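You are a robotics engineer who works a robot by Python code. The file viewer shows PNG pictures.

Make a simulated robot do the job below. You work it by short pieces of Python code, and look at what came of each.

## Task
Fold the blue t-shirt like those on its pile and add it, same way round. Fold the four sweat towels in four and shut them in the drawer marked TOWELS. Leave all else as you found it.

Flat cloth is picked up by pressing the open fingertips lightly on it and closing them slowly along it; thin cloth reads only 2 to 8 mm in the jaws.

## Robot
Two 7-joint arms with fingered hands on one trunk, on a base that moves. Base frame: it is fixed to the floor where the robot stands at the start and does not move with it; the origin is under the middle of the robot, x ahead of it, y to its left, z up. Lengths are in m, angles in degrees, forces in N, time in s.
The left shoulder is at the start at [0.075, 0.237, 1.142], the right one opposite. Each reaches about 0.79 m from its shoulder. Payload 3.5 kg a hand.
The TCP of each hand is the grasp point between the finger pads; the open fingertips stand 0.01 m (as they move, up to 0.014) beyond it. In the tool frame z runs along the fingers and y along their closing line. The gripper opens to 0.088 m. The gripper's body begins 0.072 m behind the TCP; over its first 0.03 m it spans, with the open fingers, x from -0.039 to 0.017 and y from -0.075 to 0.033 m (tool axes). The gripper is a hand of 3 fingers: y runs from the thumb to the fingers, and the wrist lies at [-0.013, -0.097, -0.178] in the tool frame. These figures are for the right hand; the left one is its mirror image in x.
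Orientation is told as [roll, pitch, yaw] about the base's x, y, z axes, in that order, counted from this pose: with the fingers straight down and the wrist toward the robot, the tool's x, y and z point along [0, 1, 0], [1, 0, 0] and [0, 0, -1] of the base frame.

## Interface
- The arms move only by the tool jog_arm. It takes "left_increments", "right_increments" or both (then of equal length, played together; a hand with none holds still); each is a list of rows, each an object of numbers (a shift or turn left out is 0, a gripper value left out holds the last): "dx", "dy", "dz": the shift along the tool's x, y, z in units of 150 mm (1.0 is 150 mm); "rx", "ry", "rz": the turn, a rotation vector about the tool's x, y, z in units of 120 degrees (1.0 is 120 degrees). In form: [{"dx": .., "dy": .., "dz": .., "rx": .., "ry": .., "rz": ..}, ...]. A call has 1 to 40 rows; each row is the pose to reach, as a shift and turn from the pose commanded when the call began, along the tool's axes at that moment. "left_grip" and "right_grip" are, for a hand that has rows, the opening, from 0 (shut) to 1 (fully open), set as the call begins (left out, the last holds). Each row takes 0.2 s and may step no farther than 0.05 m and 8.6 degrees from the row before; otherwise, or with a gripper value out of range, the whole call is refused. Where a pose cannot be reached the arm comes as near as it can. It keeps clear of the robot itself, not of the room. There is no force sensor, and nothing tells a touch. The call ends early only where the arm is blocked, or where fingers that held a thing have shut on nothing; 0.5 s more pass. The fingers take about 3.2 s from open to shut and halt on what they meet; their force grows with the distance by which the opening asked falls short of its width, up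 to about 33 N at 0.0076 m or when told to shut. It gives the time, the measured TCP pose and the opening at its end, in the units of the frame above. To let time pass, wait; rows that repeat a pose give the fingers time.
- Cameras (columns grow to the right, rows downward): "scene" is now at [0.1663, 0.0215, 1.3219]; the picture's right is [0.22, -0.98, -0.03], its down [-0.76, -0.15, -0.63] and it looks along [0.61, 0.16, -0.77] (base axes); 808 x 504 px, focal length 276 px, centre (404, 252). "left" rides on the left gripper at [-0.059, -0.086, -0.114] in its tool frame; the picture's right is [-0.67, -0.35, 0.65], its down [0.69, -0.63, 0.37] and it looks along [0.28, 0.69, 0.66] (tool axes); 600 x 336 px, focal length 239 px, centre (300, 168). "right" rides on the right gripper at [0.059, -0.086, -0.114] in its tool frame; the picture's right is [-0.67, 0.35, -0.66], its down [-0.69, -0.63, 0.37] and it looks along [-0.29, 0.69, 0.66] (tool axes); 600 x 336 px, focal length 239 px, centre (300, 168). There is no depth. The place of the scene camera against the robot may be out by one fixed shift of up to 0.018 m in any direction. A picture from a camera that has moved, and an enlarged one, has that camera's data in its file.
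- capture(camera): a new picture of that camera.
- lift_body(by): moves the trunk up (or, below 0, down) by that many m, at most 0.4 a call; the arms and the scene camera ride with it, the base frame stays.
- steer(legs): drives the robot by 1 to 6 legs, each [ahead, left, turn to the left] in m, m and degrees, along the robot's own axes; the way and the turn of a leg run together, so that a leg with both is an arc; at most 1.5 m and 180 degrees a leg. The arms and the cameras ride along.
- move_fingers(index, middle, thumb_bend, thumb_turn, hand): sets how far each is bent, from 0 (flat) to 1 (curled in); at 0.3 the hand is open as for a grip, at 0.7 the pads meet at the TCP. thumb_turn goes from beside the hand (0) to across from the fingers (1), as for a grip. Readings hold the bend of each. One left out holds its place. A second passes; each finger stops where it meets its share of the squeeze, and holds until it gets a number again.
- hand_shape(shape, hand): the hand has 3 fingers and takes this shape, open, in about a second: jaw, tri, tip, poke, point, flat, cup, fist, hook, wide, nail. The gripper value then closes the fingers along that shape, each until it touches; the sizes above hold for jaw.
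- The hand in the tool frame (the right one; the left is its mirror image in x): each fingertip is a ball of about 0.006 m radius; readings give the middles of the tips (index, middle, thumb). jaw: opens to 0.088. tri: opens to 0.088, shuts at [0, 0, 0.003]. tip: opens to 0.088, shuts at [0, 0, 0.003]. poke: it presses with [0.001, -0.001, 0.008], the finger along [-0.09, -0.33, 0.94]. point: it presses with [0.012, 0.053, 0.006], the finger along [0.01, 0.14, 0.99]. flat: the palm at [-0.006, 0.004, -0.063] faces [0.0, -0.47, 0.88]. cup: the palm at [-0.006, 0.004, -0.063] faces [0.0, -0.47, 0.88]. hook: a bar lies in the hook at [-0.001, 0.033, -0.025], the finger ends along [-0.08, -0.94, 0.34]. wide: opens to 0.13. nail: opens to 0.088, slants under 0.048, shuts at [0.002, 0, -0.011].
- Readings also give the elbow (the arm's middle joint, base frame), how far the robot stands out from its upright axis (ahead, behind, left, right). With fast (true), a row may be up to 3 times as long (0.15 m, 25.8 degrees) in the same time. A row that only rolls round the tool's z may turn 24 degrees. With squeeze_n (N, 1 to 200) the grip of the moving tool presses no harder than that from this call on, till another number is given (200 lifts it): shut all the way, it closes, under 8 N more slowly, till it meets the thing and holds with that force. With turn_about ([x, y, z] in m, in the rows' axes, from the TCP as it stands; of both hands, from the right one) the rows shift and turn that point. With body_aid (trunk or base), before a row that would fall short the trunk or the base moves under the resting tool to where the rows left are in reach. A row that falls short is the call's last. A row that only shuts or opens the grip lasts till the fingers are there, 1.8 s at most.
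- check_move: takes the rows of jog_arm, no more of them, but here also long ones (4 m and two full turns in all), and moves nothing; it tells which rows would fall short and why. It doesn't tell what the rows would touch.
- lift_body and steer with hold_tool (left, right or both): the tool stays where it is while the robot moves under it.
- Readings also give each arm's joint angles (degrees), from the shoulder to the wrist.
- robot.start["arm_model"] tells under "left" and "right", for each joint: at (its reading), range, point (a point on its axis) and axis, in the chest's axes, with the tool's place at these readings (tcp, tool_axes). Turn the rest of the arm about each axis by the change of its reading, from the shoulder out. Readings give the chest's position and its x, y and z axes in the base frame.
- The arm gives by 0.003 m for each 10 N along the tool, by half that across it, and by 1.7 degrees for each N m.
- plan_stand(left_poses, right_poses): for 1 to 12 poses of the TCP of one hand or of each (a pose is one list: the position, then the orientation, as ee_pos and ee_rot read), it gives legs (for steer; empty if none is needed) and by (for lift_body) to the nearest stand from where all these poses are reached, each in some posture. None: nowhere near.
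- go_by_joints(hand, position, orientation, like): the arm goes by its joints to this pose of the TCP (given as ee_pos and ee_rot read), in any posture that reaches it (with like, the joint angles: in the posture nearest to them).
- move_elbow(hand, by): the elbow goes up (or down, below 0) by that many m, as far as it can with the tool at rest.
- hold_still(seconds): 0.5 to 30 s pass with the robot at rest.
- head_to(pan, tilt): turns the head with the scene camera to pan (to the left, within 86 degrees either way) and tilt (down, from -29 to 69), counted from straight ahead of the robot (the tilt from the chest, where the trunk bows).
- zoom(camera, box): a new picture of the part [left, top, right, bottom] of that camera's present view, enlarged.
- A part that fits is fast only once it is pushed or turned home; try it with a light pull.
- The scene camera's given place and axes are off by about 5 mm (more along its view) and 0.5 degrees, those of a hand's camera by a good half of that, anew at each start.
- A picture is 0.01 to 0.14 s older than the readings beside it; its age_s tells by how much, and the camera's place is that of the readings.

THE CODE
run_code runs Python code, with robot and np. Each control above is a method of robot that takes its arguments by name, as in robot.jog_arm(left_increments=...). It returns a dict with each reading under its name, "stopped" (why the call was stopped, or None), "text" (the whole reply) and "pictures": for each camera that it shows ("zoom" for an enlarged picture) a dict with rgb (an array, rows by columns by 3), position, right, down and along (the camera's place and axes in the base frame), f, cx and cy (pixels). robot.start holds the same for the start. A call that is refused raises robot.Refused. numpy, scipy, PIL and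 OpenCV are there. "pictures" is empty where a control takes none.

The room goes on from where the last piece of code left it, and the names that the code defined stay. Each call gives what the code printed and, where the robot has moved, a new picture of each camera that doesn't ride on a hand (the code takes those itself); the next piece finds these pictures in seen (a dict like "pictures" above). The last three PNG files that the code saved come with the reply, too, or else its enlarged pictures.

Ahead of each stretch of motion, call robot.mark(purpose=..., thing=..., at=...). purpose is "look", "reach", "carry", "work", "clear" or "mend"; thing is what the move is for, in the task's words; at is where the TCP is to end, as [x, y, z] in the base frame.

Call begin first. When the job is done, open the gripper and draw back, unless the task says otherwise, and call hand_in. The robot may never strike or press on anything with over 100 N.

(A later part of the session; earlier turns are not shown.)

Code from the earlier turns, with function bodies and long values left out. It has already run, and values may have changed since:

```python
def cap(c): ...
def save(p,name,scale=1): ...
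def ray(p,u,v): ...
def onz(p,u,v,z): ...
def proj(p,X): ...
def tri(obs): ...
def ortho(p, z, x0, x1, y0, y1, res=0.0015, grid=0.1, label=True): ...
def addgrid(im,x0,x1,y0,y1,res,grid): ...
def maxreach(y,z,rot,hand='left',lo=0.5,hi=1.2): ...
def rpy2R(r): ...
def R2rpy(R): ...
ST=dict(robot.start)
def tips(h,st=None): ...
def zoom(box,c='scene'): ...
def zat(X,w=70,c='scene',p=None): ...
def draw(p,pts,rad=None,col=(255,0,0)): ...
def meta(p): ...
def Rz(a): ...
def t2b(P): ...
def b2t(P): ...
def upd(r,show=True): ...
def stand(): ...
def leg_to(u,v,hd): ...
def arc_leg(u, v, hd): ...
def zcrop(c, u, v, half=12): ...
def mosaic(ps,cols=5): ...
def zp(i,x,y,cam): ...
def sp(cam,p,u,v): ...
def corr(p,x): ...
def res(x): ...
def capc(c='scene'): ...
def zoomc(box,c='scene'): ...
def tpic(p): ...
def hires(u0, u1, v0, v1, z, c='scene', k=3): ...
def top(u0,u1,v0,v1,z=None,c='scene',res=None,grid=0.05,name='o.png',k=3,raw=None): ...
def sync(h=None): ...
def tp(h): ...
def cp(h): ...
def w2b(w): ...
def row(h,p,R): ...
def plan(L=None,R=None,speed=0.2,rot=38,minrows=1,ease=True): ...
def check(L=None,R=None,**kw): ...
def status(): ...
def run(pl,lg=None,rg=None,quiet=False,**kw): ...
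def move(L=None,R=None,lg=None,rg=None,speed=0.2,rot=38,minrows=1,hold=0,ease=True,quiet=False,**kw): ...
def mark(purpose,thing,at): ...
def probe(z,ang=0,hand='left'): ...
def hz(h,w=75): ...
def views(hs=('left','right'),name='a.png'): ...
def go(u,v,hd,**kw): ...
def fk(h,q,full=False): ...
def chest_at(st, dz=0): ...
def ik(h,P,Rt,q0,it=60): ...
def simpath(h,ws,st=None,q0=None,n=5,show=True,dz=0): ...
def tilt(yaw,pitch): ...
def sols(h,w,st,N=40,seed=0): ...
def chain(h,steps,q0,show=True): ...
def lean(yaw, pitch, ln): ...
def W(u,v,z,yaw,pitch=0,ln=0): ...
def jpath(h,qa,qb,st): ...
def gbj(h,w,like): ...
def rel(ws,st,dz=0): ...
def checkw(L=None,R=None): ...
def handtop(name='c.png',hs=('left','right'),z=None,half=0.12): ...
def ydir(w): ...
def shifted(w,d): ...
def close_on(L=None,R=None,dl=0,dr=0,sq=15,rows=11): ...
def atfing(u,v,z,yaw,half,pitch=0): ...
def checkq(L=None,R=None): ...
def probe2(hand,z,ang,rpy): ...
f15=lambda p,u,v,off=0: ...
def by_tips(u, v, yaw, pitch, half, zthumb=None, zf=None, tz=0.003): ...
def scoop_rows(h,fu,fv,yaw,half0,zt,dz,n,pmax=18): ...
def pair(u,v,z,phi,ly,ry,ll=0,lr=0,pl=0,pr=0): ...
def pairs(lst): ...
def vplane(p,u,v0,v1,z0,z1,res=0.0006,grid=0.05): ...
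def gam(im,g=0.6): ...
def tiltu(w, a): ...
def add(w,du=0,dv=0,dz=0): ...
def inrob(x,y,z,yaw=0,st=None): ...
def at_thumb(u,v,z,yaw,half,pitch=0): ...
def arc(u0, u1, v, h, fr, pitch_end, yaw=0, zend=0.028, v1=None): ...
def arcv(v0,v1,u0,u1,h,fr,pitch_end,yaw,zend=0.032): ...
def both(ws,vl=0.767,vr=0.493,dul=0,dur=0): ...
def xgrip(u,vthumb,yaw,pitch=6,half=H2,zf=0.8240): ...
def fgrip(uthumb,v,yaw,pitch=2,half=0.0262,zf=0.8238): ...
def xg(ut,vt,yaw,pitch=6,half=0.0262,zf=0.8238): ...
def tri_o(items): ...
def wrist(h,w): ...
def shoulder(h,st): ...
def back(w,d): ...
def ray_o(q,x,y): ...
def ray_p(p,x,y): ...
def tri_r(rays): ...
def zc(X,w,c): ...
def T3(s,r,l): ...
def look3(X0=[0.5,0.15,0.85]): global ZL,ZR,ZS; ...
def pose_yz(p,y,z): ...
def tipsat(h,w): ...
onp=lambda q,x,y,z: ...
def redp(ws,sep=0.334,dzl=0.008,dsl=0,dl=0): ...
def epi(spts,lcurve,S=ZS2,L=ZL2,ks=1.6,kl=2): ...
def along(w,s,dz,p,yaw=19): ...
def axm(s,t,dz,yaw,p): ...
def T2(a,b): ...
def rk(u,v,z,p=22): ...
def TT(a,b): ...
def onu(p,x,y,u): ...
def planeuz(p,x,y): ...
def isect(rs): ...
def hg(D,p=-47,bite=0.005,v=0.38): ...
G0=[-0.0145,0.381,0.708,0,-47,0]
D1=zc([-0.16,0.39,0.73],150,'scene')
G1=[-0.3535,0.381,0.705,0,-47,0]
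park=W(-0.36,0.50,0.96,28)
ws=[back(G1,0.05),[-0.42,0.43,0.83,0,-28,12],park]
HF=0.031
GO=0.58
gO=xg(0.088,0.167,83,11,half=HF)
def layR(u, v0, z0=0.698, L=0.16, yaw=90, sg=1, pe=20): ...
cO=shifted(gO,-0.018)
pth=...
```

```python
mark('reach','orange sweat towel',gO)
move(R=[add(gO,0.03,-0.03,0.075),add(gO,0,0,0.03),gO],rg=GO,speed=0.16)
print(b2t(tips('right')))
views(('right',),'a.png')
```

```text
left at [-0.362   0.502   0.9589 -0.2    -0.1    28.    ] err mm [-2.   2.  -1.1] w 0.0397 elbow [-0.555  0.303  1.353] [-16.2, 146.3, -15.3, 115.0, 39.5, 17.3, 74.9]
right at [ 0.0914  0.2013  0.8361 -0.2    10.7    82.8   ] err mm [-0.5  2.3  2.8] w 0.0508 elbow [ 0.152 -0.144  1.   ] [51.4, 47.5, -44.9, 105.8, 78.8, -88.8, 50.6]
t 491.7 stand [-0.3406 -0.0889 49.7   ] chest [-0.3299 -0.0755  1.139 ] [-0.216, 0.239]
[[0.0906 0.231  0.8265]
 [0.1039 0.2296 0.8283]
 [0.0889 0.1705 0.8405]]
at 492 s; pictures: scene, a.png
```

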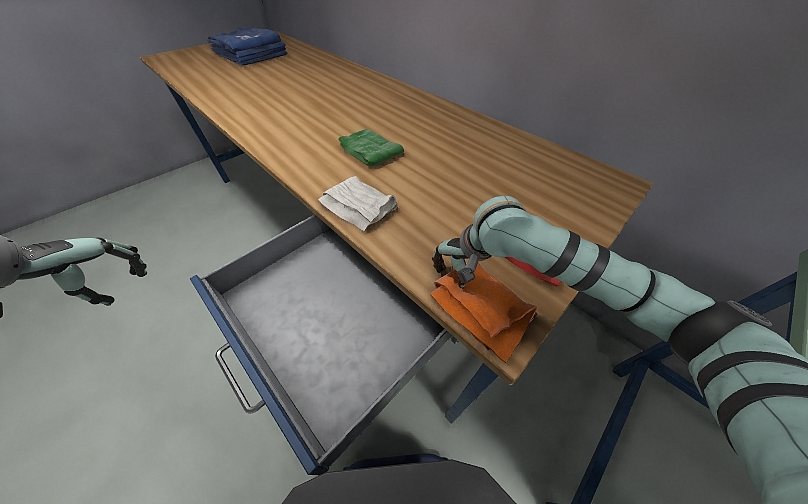

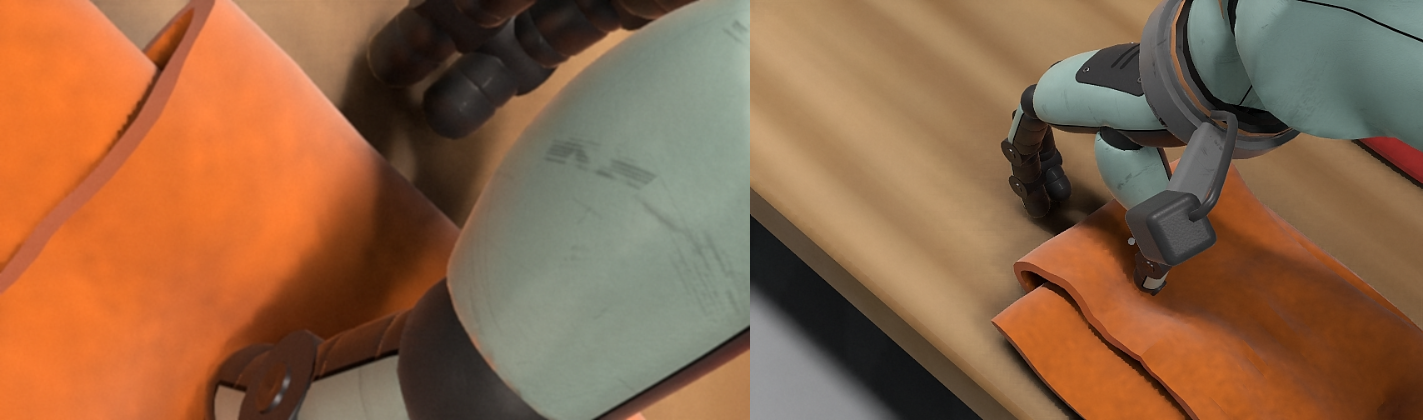

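```python
close_on(R=gO,dr=-0.018,rows=9)
print(b2t(tips('right')))
v0=hz('right',90)['rgb']
mark('carry','orange sweat towel',[-0.08,0.362,0.718])
move(R=[add(cO,0,-0.012,0.045)],speed=0.1)
views(('right',),'a.png'); save(v0,'b.png',1.5)
```

```text
left at [-0.3616  0.5028  0.9586 -0.2    -0.1    28.    ] err mm [-1.6  2.8 -1.4] w 0.0397 elbow [-0.555  0.303  1.353] [-16.2, 146.3, -15.3, 115.0, 39.5, 17.3, 75.0]
right at [ 0.0888  0.1846  0.8356 -0.2    11.1    82.9   ] err mm [-0.9  3.4  2.3] w 0.0065 elbow [ 0.156 -0.158  1.002] [49.6, 50.0, -44.7, 109.5, 79.2, -89.1, 52.0]
t 494.0 stand [-0.3406 -0.0889 49.7   ] chest [-0.3295 -0.0747  1.1388] [-0.216, 0.239]
[[0.085  0.187  0.8317]
 [0.0981 0.1858 0.8302]
 [0.0878 0.1635 0.8376]]
left at [-0.3609  0.5028  0.9589 -0.2    -0.1    28.    ] err mm [-0.9  2.8 -1.1] w 0.0397 elbow [-0.555  0.303  1.353] [-15.8, 146.4, -15.6, 115.1, 39.4, 17.4, 75.0]
right at [ 0.0899  0.1709  0.8783 -0.2    11.     82.8   ] err mm [ 0.1  1.7 -0. ] w 0.0 elbow [ 0.168 -0.168  1.025] [52.1, 54.5, -42.0, 115.1, 86.4, -94.0, 56.2]
t 496.5 stand [-0.3406 -0.0889 49.7   ] chest [-0.3286 -0.0745  1.1383] [-0.216, 0.239]
at 497 s; pictures: scene, a.png, b.png
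```

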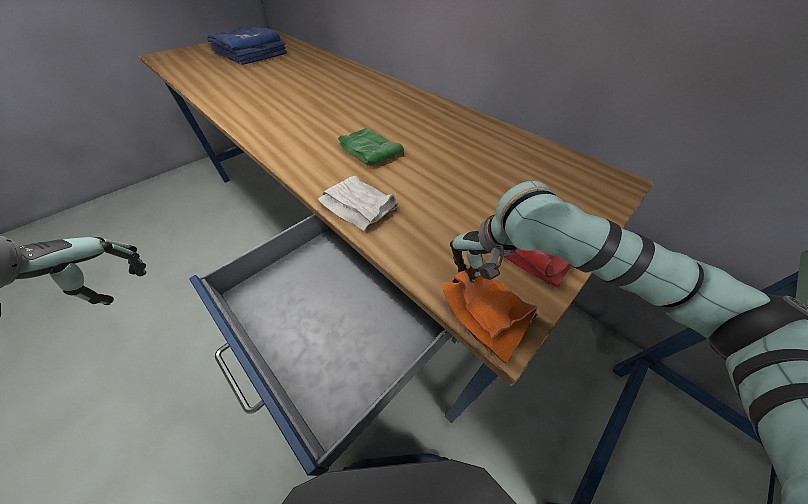

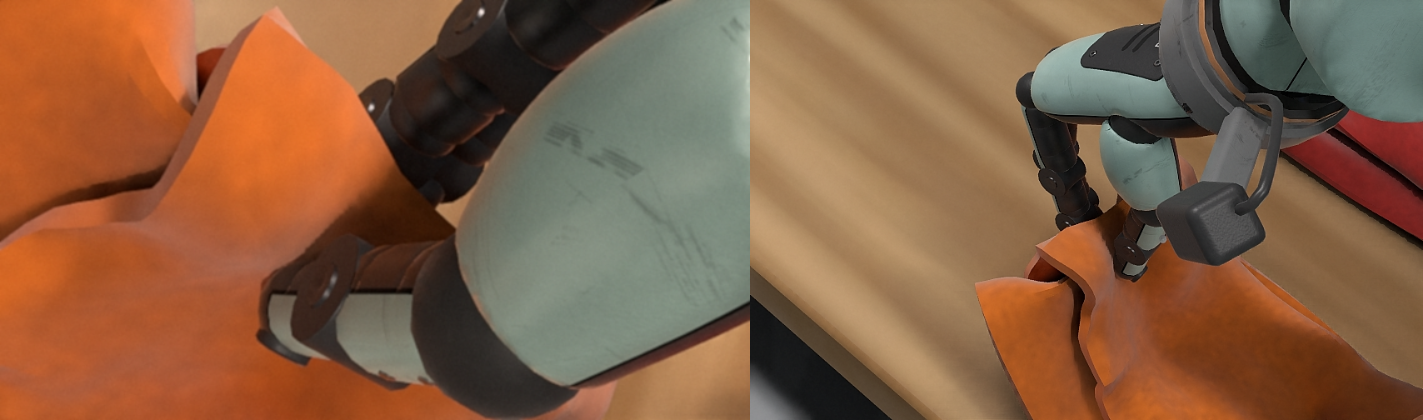

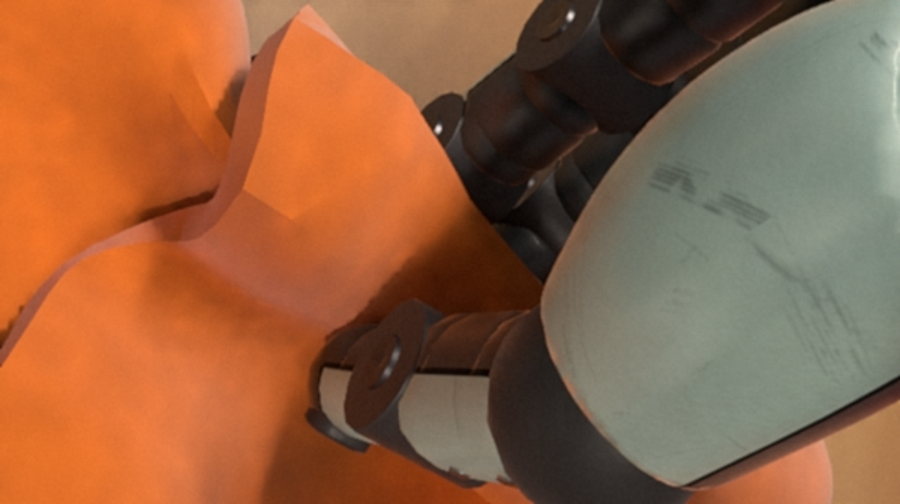

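```python
print(ST['right_fingertips'])
move(R=[W(0.088,0.135,0.95,85,9),W(0.07,0.115,1.01,87,8),W(0.0,0.145,1.02,90,8),W(-0.075,0.185,0.985,90,10),W(-0.085,0.19,0.93,90,10)],speed=0.16)
print(ST['right_fingertips'])
a=zc([-0.085,0.19,0.85],110,'scene'); save(a,'a.png',1.7)
b=zc([-0.085,0.19,0.85],150,'left'); save(b,'b.png',2)
save(capc('right'),'c.png',2)
```

```text
[[0.0045, -0.001, 0.0019], [-0.0064, 0.0003, 0.0041], [-0.0028, -0.0179, 0.0027]]
left at [-0.3616  0.5032  0.9591 -0.2    -0.1    28.    ] err mm [-1.6  3.2 -0.9] w 0.0397 elbow [-0.555  0.303  1.354] [-15.8, 146.5, -15.6, 115.0, 39.4, 17.5, 75.0]
right at [-0.0857  0.1921  0.9299 -0.2     9.9    89.8   ] err mm [-0.7  2.1 -0.1] w 0.0 elbow [ 0.148 -0.048  1.067] [73.8, 40.2, -59.5, 127.8, 90.9, -106.3, 90.0]
t 499.6 stand [-0.3406 -0.0889 49.7   ] chest [-0.3292 -0.0742  1.1384] [-0.216, 0.239]
[[0.0052, -0.0008, 0.0031], [-0.0064, 0.0003, 0.0041], [-0.001, -0.018, 0.0036]]
at 502 s; pictures: scene, a.png, b.png, c.png
```

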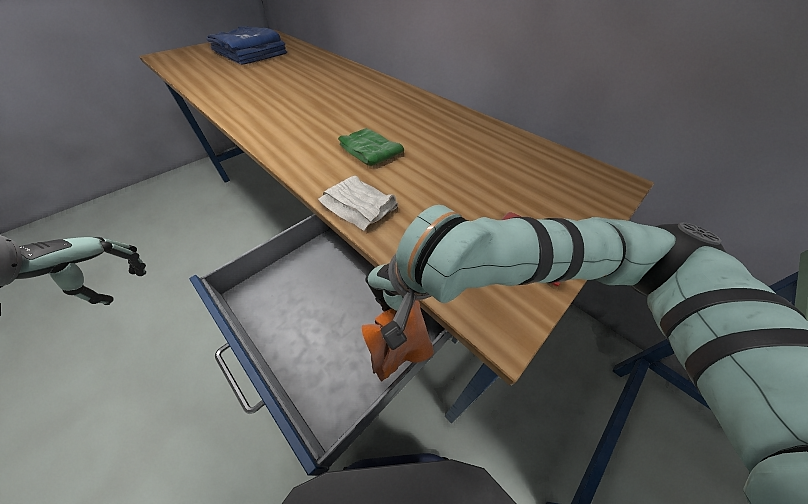

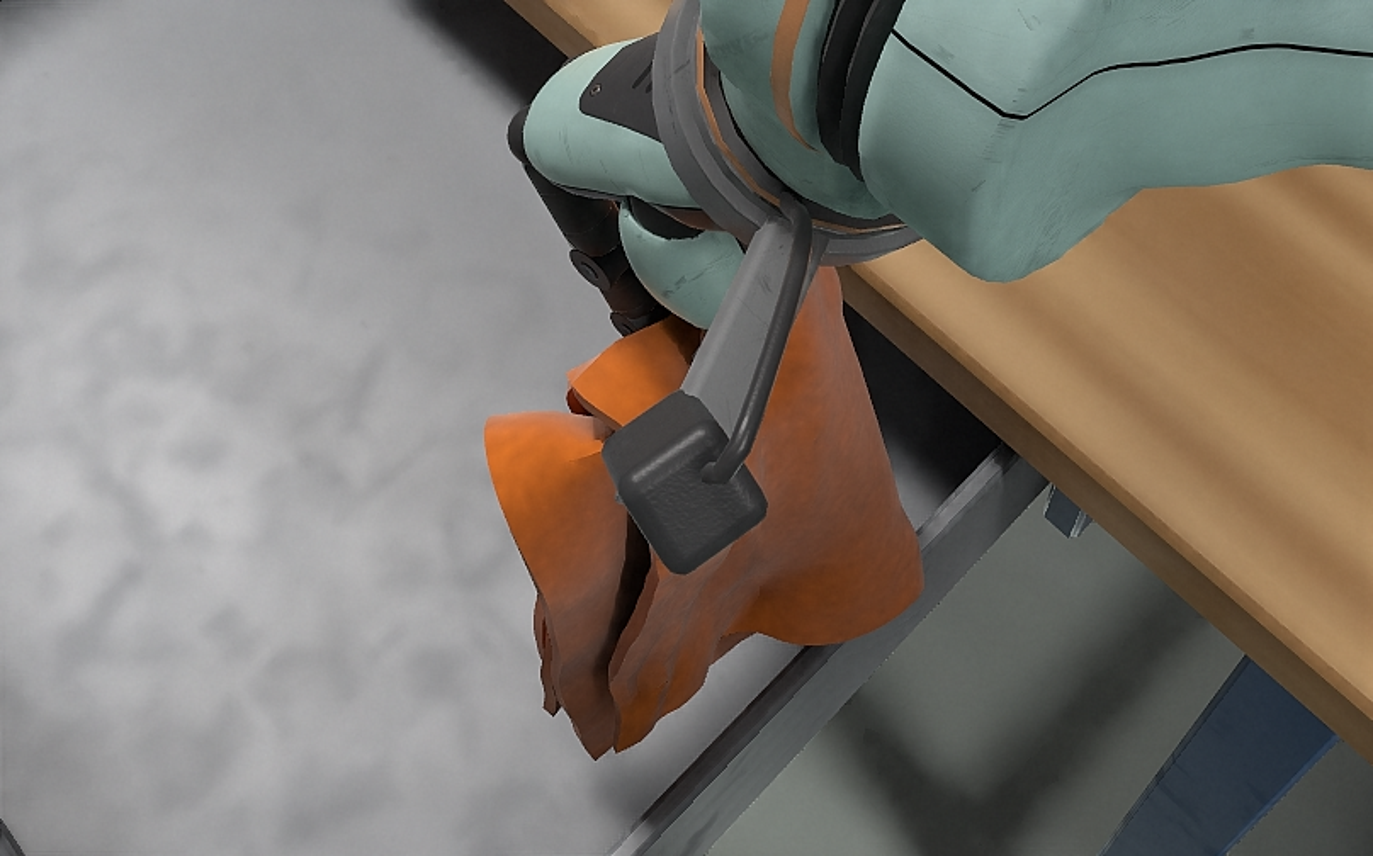

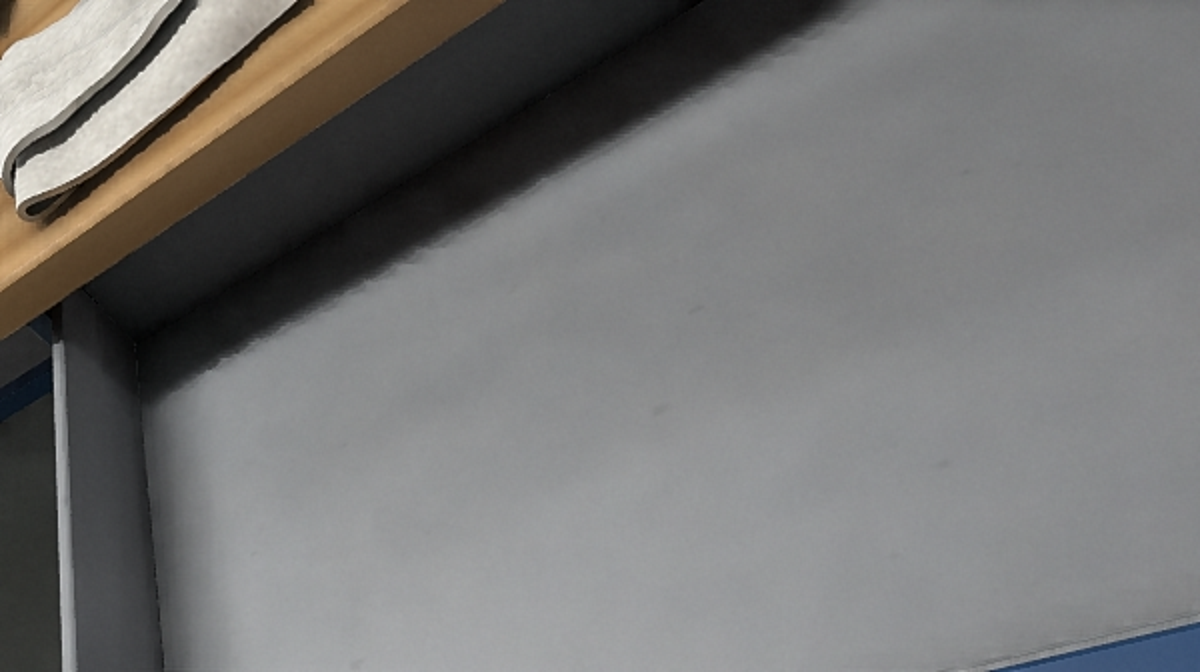

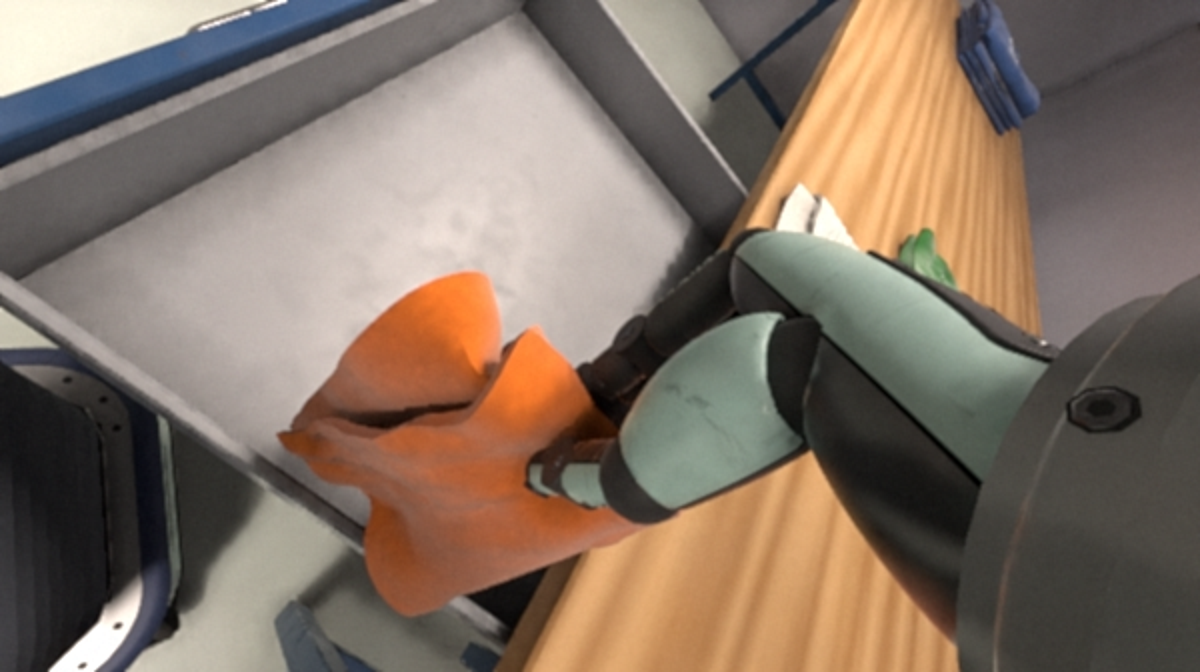

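```python
pr=tpic(capc('right'))
d2=zc([-0.295,0.625,0.70],40,'scene'); save(d2,'a.png',1.5)
print('tail',tri_r([ray_p(a,597/1.7,758/1.7),ray_p(pr,278/2,437/2)]),tri_r([ray_p(a,615/1.7,750/1.7),ray_p(pr,278/2,437/2)]),'fold corner',tri_r([ray_p(a,915/1.7,600/1.7),ray_p(pr,400/2,612/2)]))
print('floor corner',tri_r([ray_p(D1,160,205),ray_p(pr,523/2,12/2)]))
print('back corner',onp(b,135,345,0.698),onp(b,700,0,0.698))
print('front right corner',onp(pr,20,280,0.698))
```

```text
tail (array([-0.1511,  0.1577,  0.7981]), [0.0059, 0.0059]) (array([-0.1491,  0.155 ,  0.8086]), [0.0035, 0.0035]) fold corner (array([-0.0624,  0.1246,  0.8212]), [0.0012, 0.0012])
floor corner (array([-0.2961,  0.6409,  0.6841]), [0.0025, 0.0025])
back corner [0.0641 0.6282 0.698 ] [0.0661 0.3249 0.698 ]
front right corner [-0.2924  0.1525  0.698 ]
at 502 s; pictures: a.png
```

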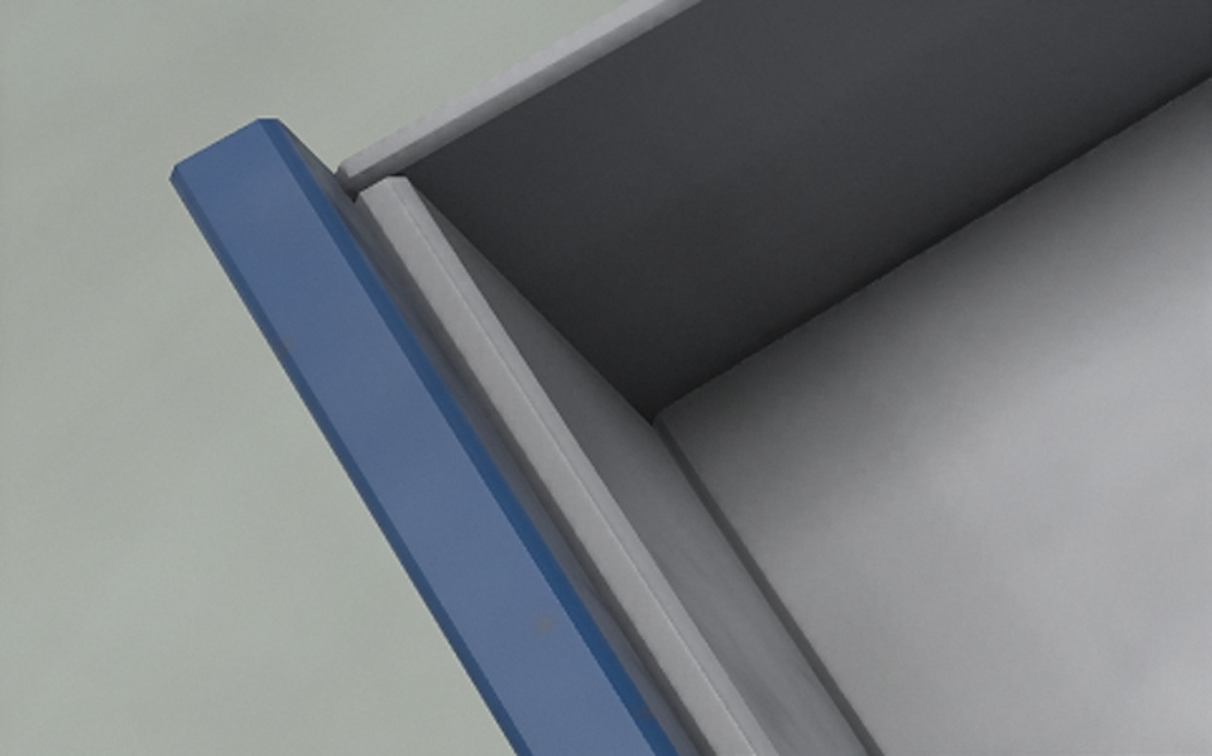

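```python
uu=-0.074
lay=[W(-0.078,0.222,0.885,90,11),W(uu,0.245,0.835,90,13),W(uu,0.29,0.785,90,16),W(uu,0.33,0.742,90,19),W(uu,0.355,0.714,90,20)]
check(R=lay)
move(R=lay,speed=0.11)
a=zc([-0.075,0.28,0.71],100,'scene'); save(a,'a.png',1.7)
save(capc('right'),'c.png',2)
save(capc('left'),'b.png',2)
print(b2t(tips('right')))
```

```text
9 rows: every row is in reach
left at [-0.3615  0.503   0.9591 -0.2    -0.1    28.    ] err mm [-1.5  3.  -0.9] w 0.0397 elbow [-0.555  0.302  1.354] [-15.7, 146.6, -15.6, 115.1, 39.4, 17.5, 75.0]
right at [-0.0747  0.3568  0.7141  0.     20.2    89.9   ] err mm [-0.7  1.8  0.1] w 0.0 elbow [-0.004  0.052  0.987] [69.1, 2.4, -64.0, 48.7, 71.2, -74.0, 39.7]
t 505.1 stand [-0.3406 -0.0889 49.7   ] chest [-0.3296 -0.0739  1.1381] [-0.216, 0.239]
[[-0.0796  0.3552  0.7131]
 [-0.0679  0.3556  0.71  ]
 [-0.0738  0.3387  0.7169]]
at 505 s; pictures: scene, a.png, c.png, b.png
```

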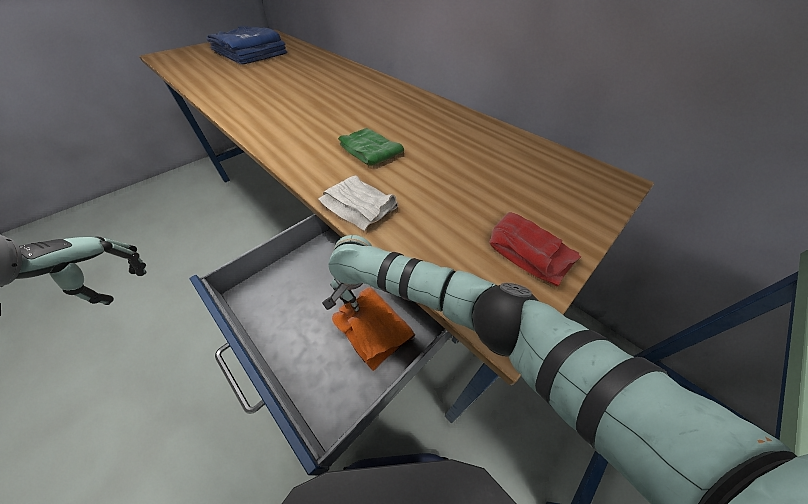

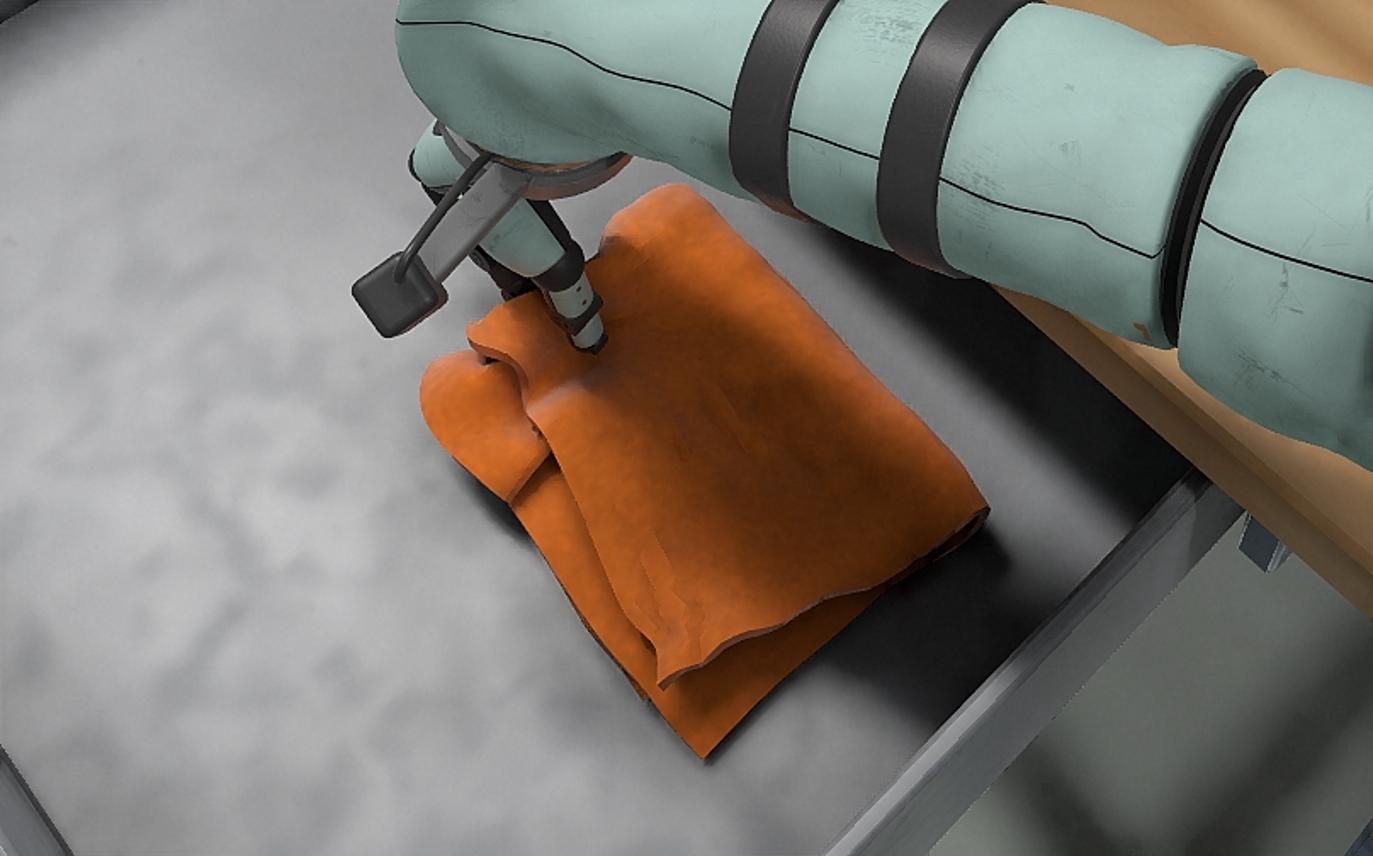

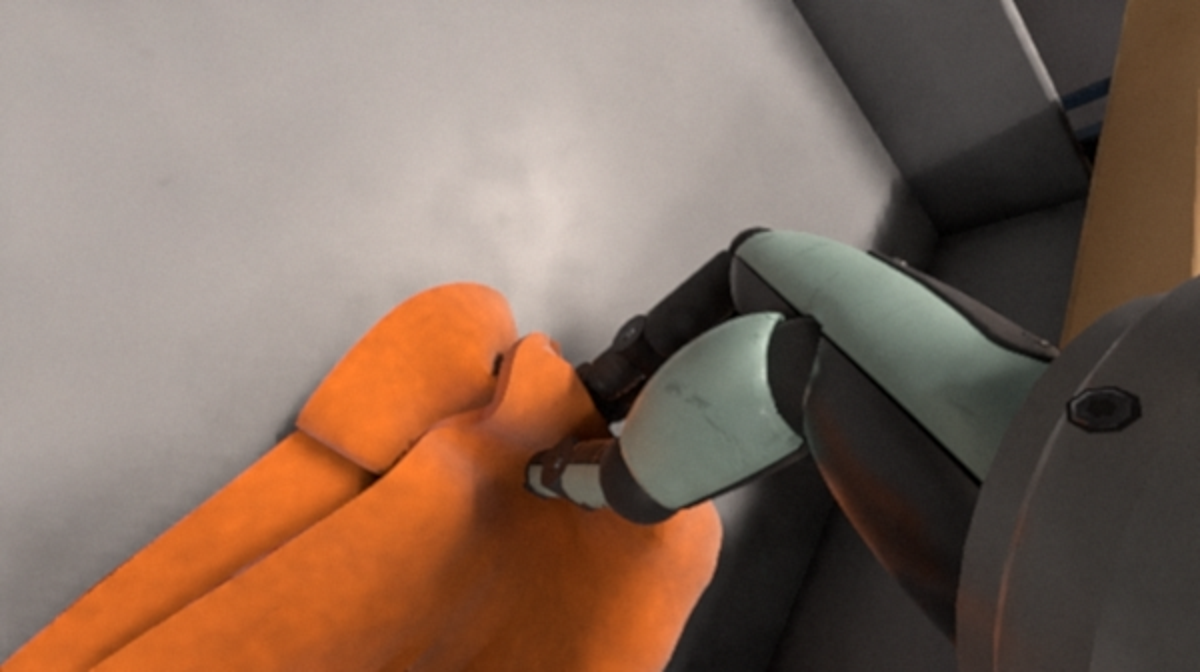

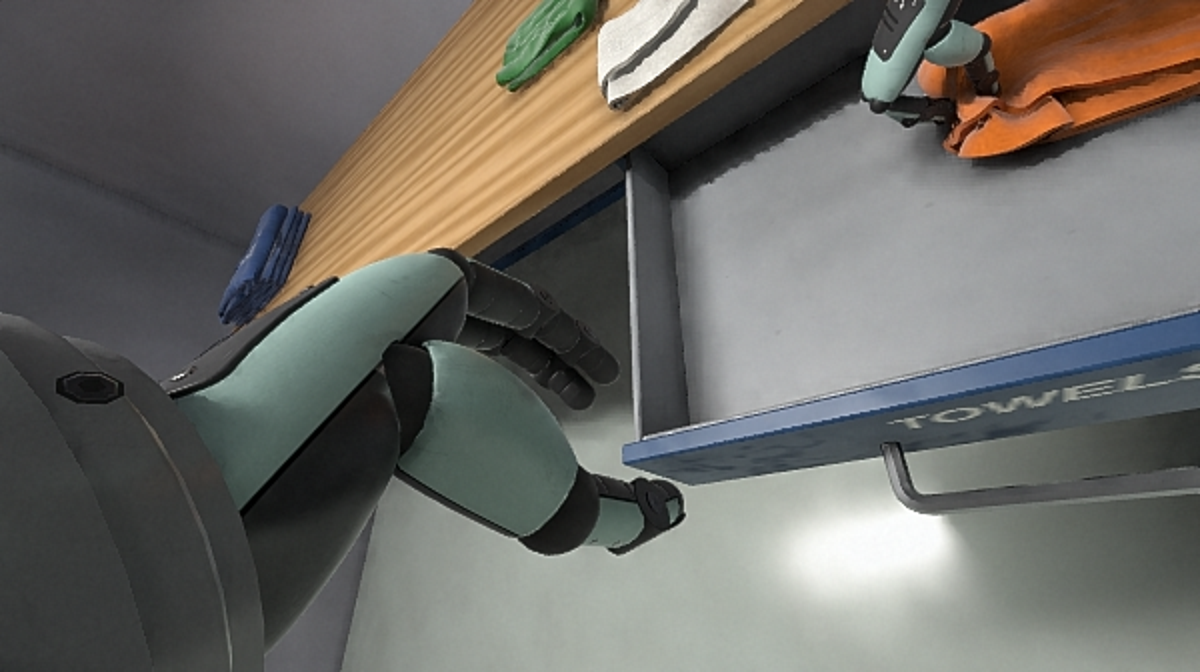

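```python
def release(h,w,sg=1,g=0.5):
    kw={'R' if h=='right' else 'L':[add(w,0,sg*0.014,0.005)],'rg' if h=='right' else 'lg':g}
    move(minrows=7,ease=False,quiet=True,**kw)
mark('clear','orange sweat towel',[-0.06,0.30,0.90])
release('right',lay[-1])
print(ST['right_grip_width'])
move(R=[add(lay[-1],0,0.016,0.05),W(-0.065,0.32,0.87,90,12),W(0.05,0.25,0.93,90,10),W(0.22,0.20,0.93,90,11)],rg=0.66,speed=0.24)
a=zc([-0.075,0.28,0.71],80,'scene'); save(a,'a.png',1.7)
save(zc([-0.075,0.33,0.71],60,'left'),'b.png',2)
save(capc('right'),'c.png',2)
```

```text
0.0267
left at [-0.361   0.5028  0.9592 -0.2    -0.1    28.    ] err mm [-1.   2.8 -0.8] w 0.0397 elbow [-0.556  0.302  1.353] [-15.5, 146.6, -15.9, 115.1, 39.4, 17.6, 75.0]
right at [ 0.2197  0.2015  0.9299  0.     11.     90.    ] err mm [-0.3  1.5 -0.1] w 0.0561 elbow [ 0.179 -0.14   1.069] [63.0, 55.5, -38.2, 85.5, 102.8, -92.1, 22.5]
t 511.2 stand [-0.3406 -0.0889 49.7   ] chest [-0.3283 -0.0743  1.1376] [-0.216, 0.239]
at 511 s; pictures: scene, a.png, b.png, c.png
```

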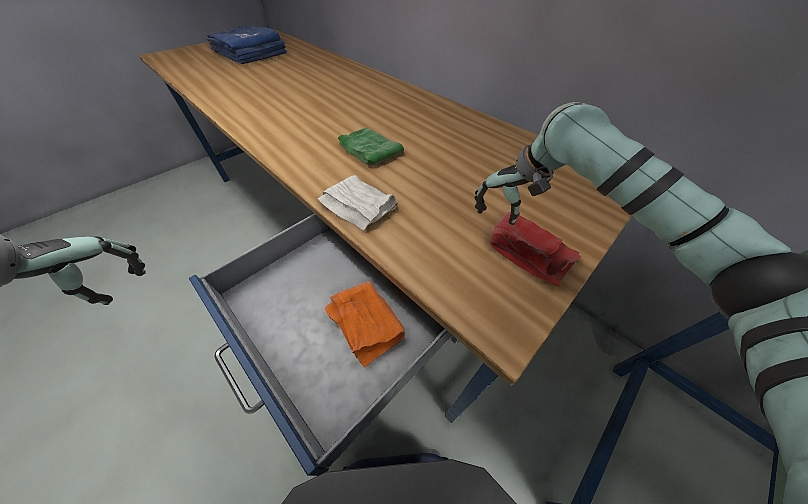

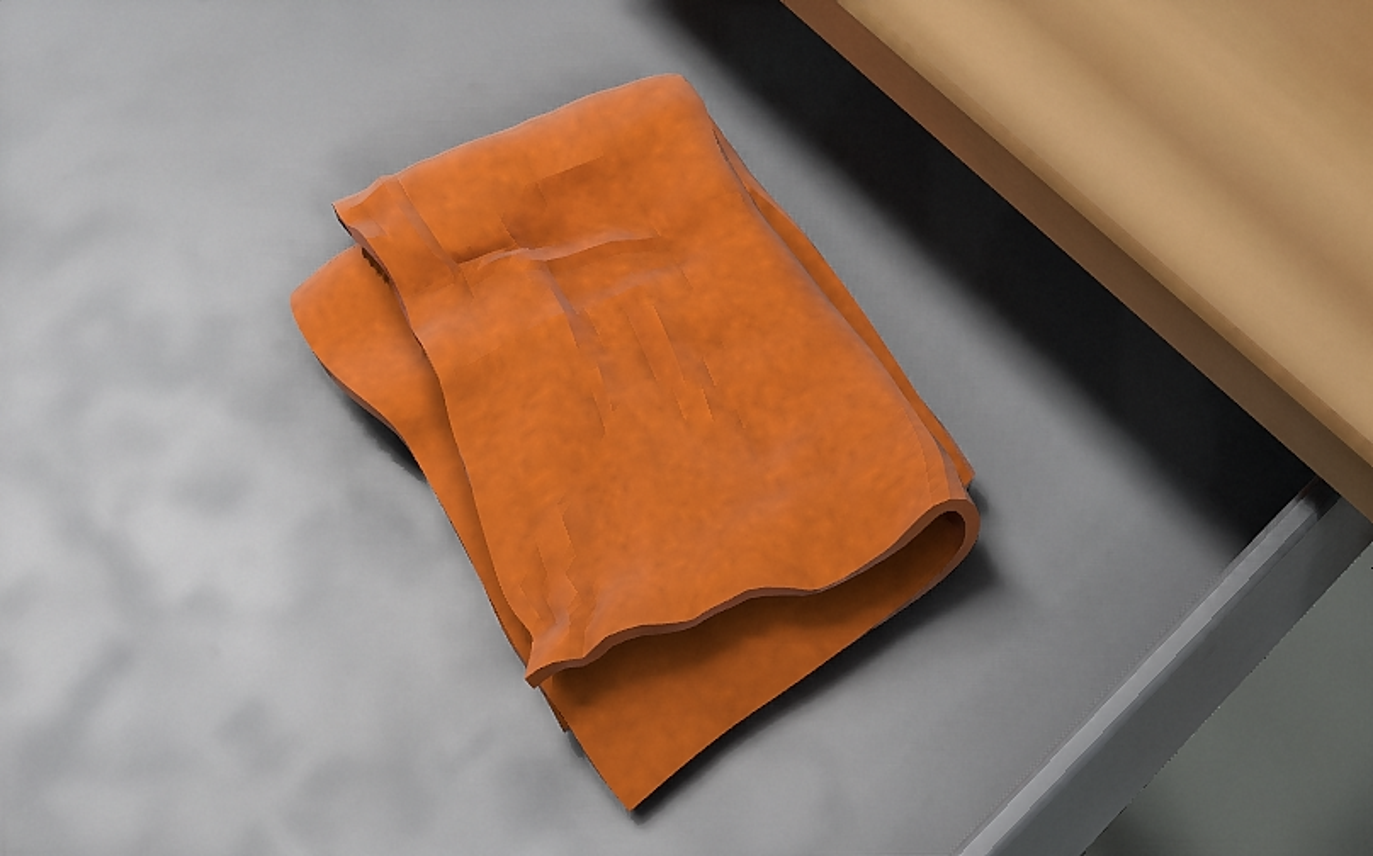

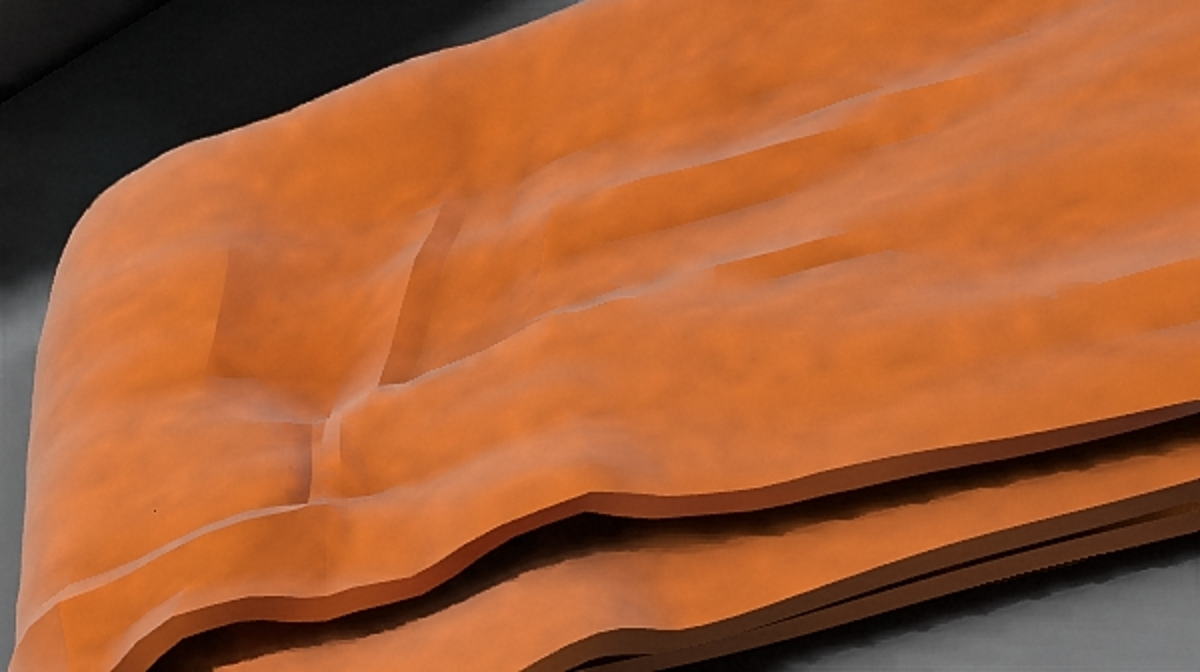

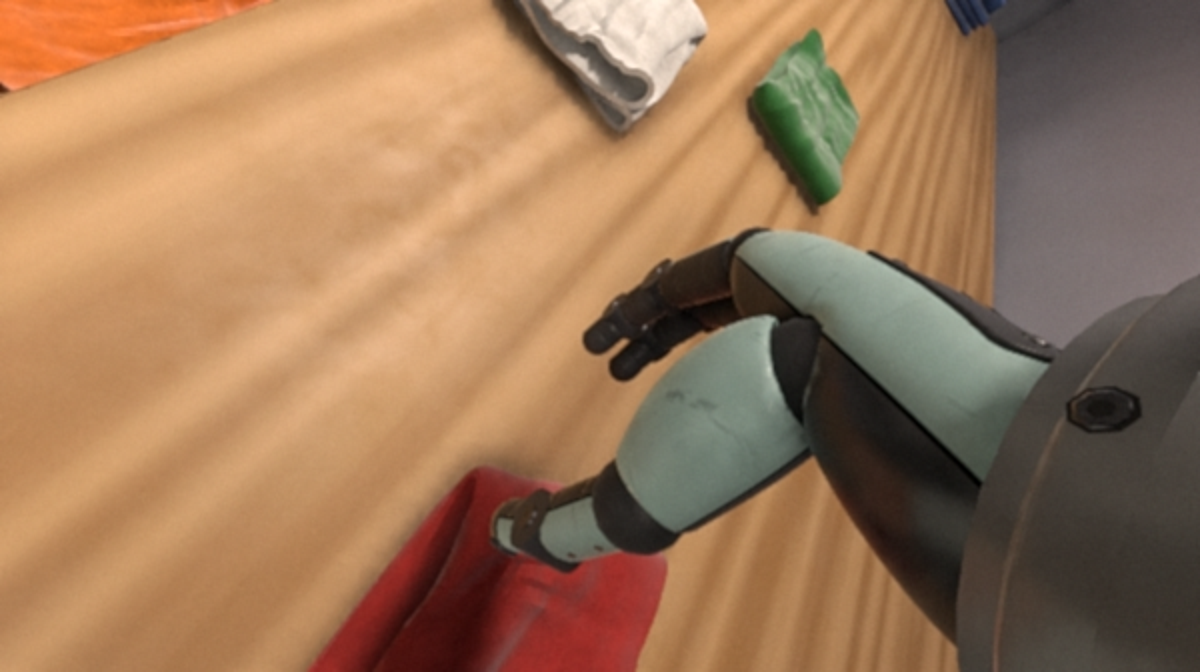

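```python
top(-0.36,0.06,0.08,0.70,z=0.712,name='o.png')
top(0.17,0.42,-0.02,0.30,z=0.842,name='a.png')
save(gam(zc([0.29,0.17,0.84],90,'right')['rgb'],0.8),'b.png',2)
```

```text
at 511 s; pictures: o.png, a.png, b.png
```

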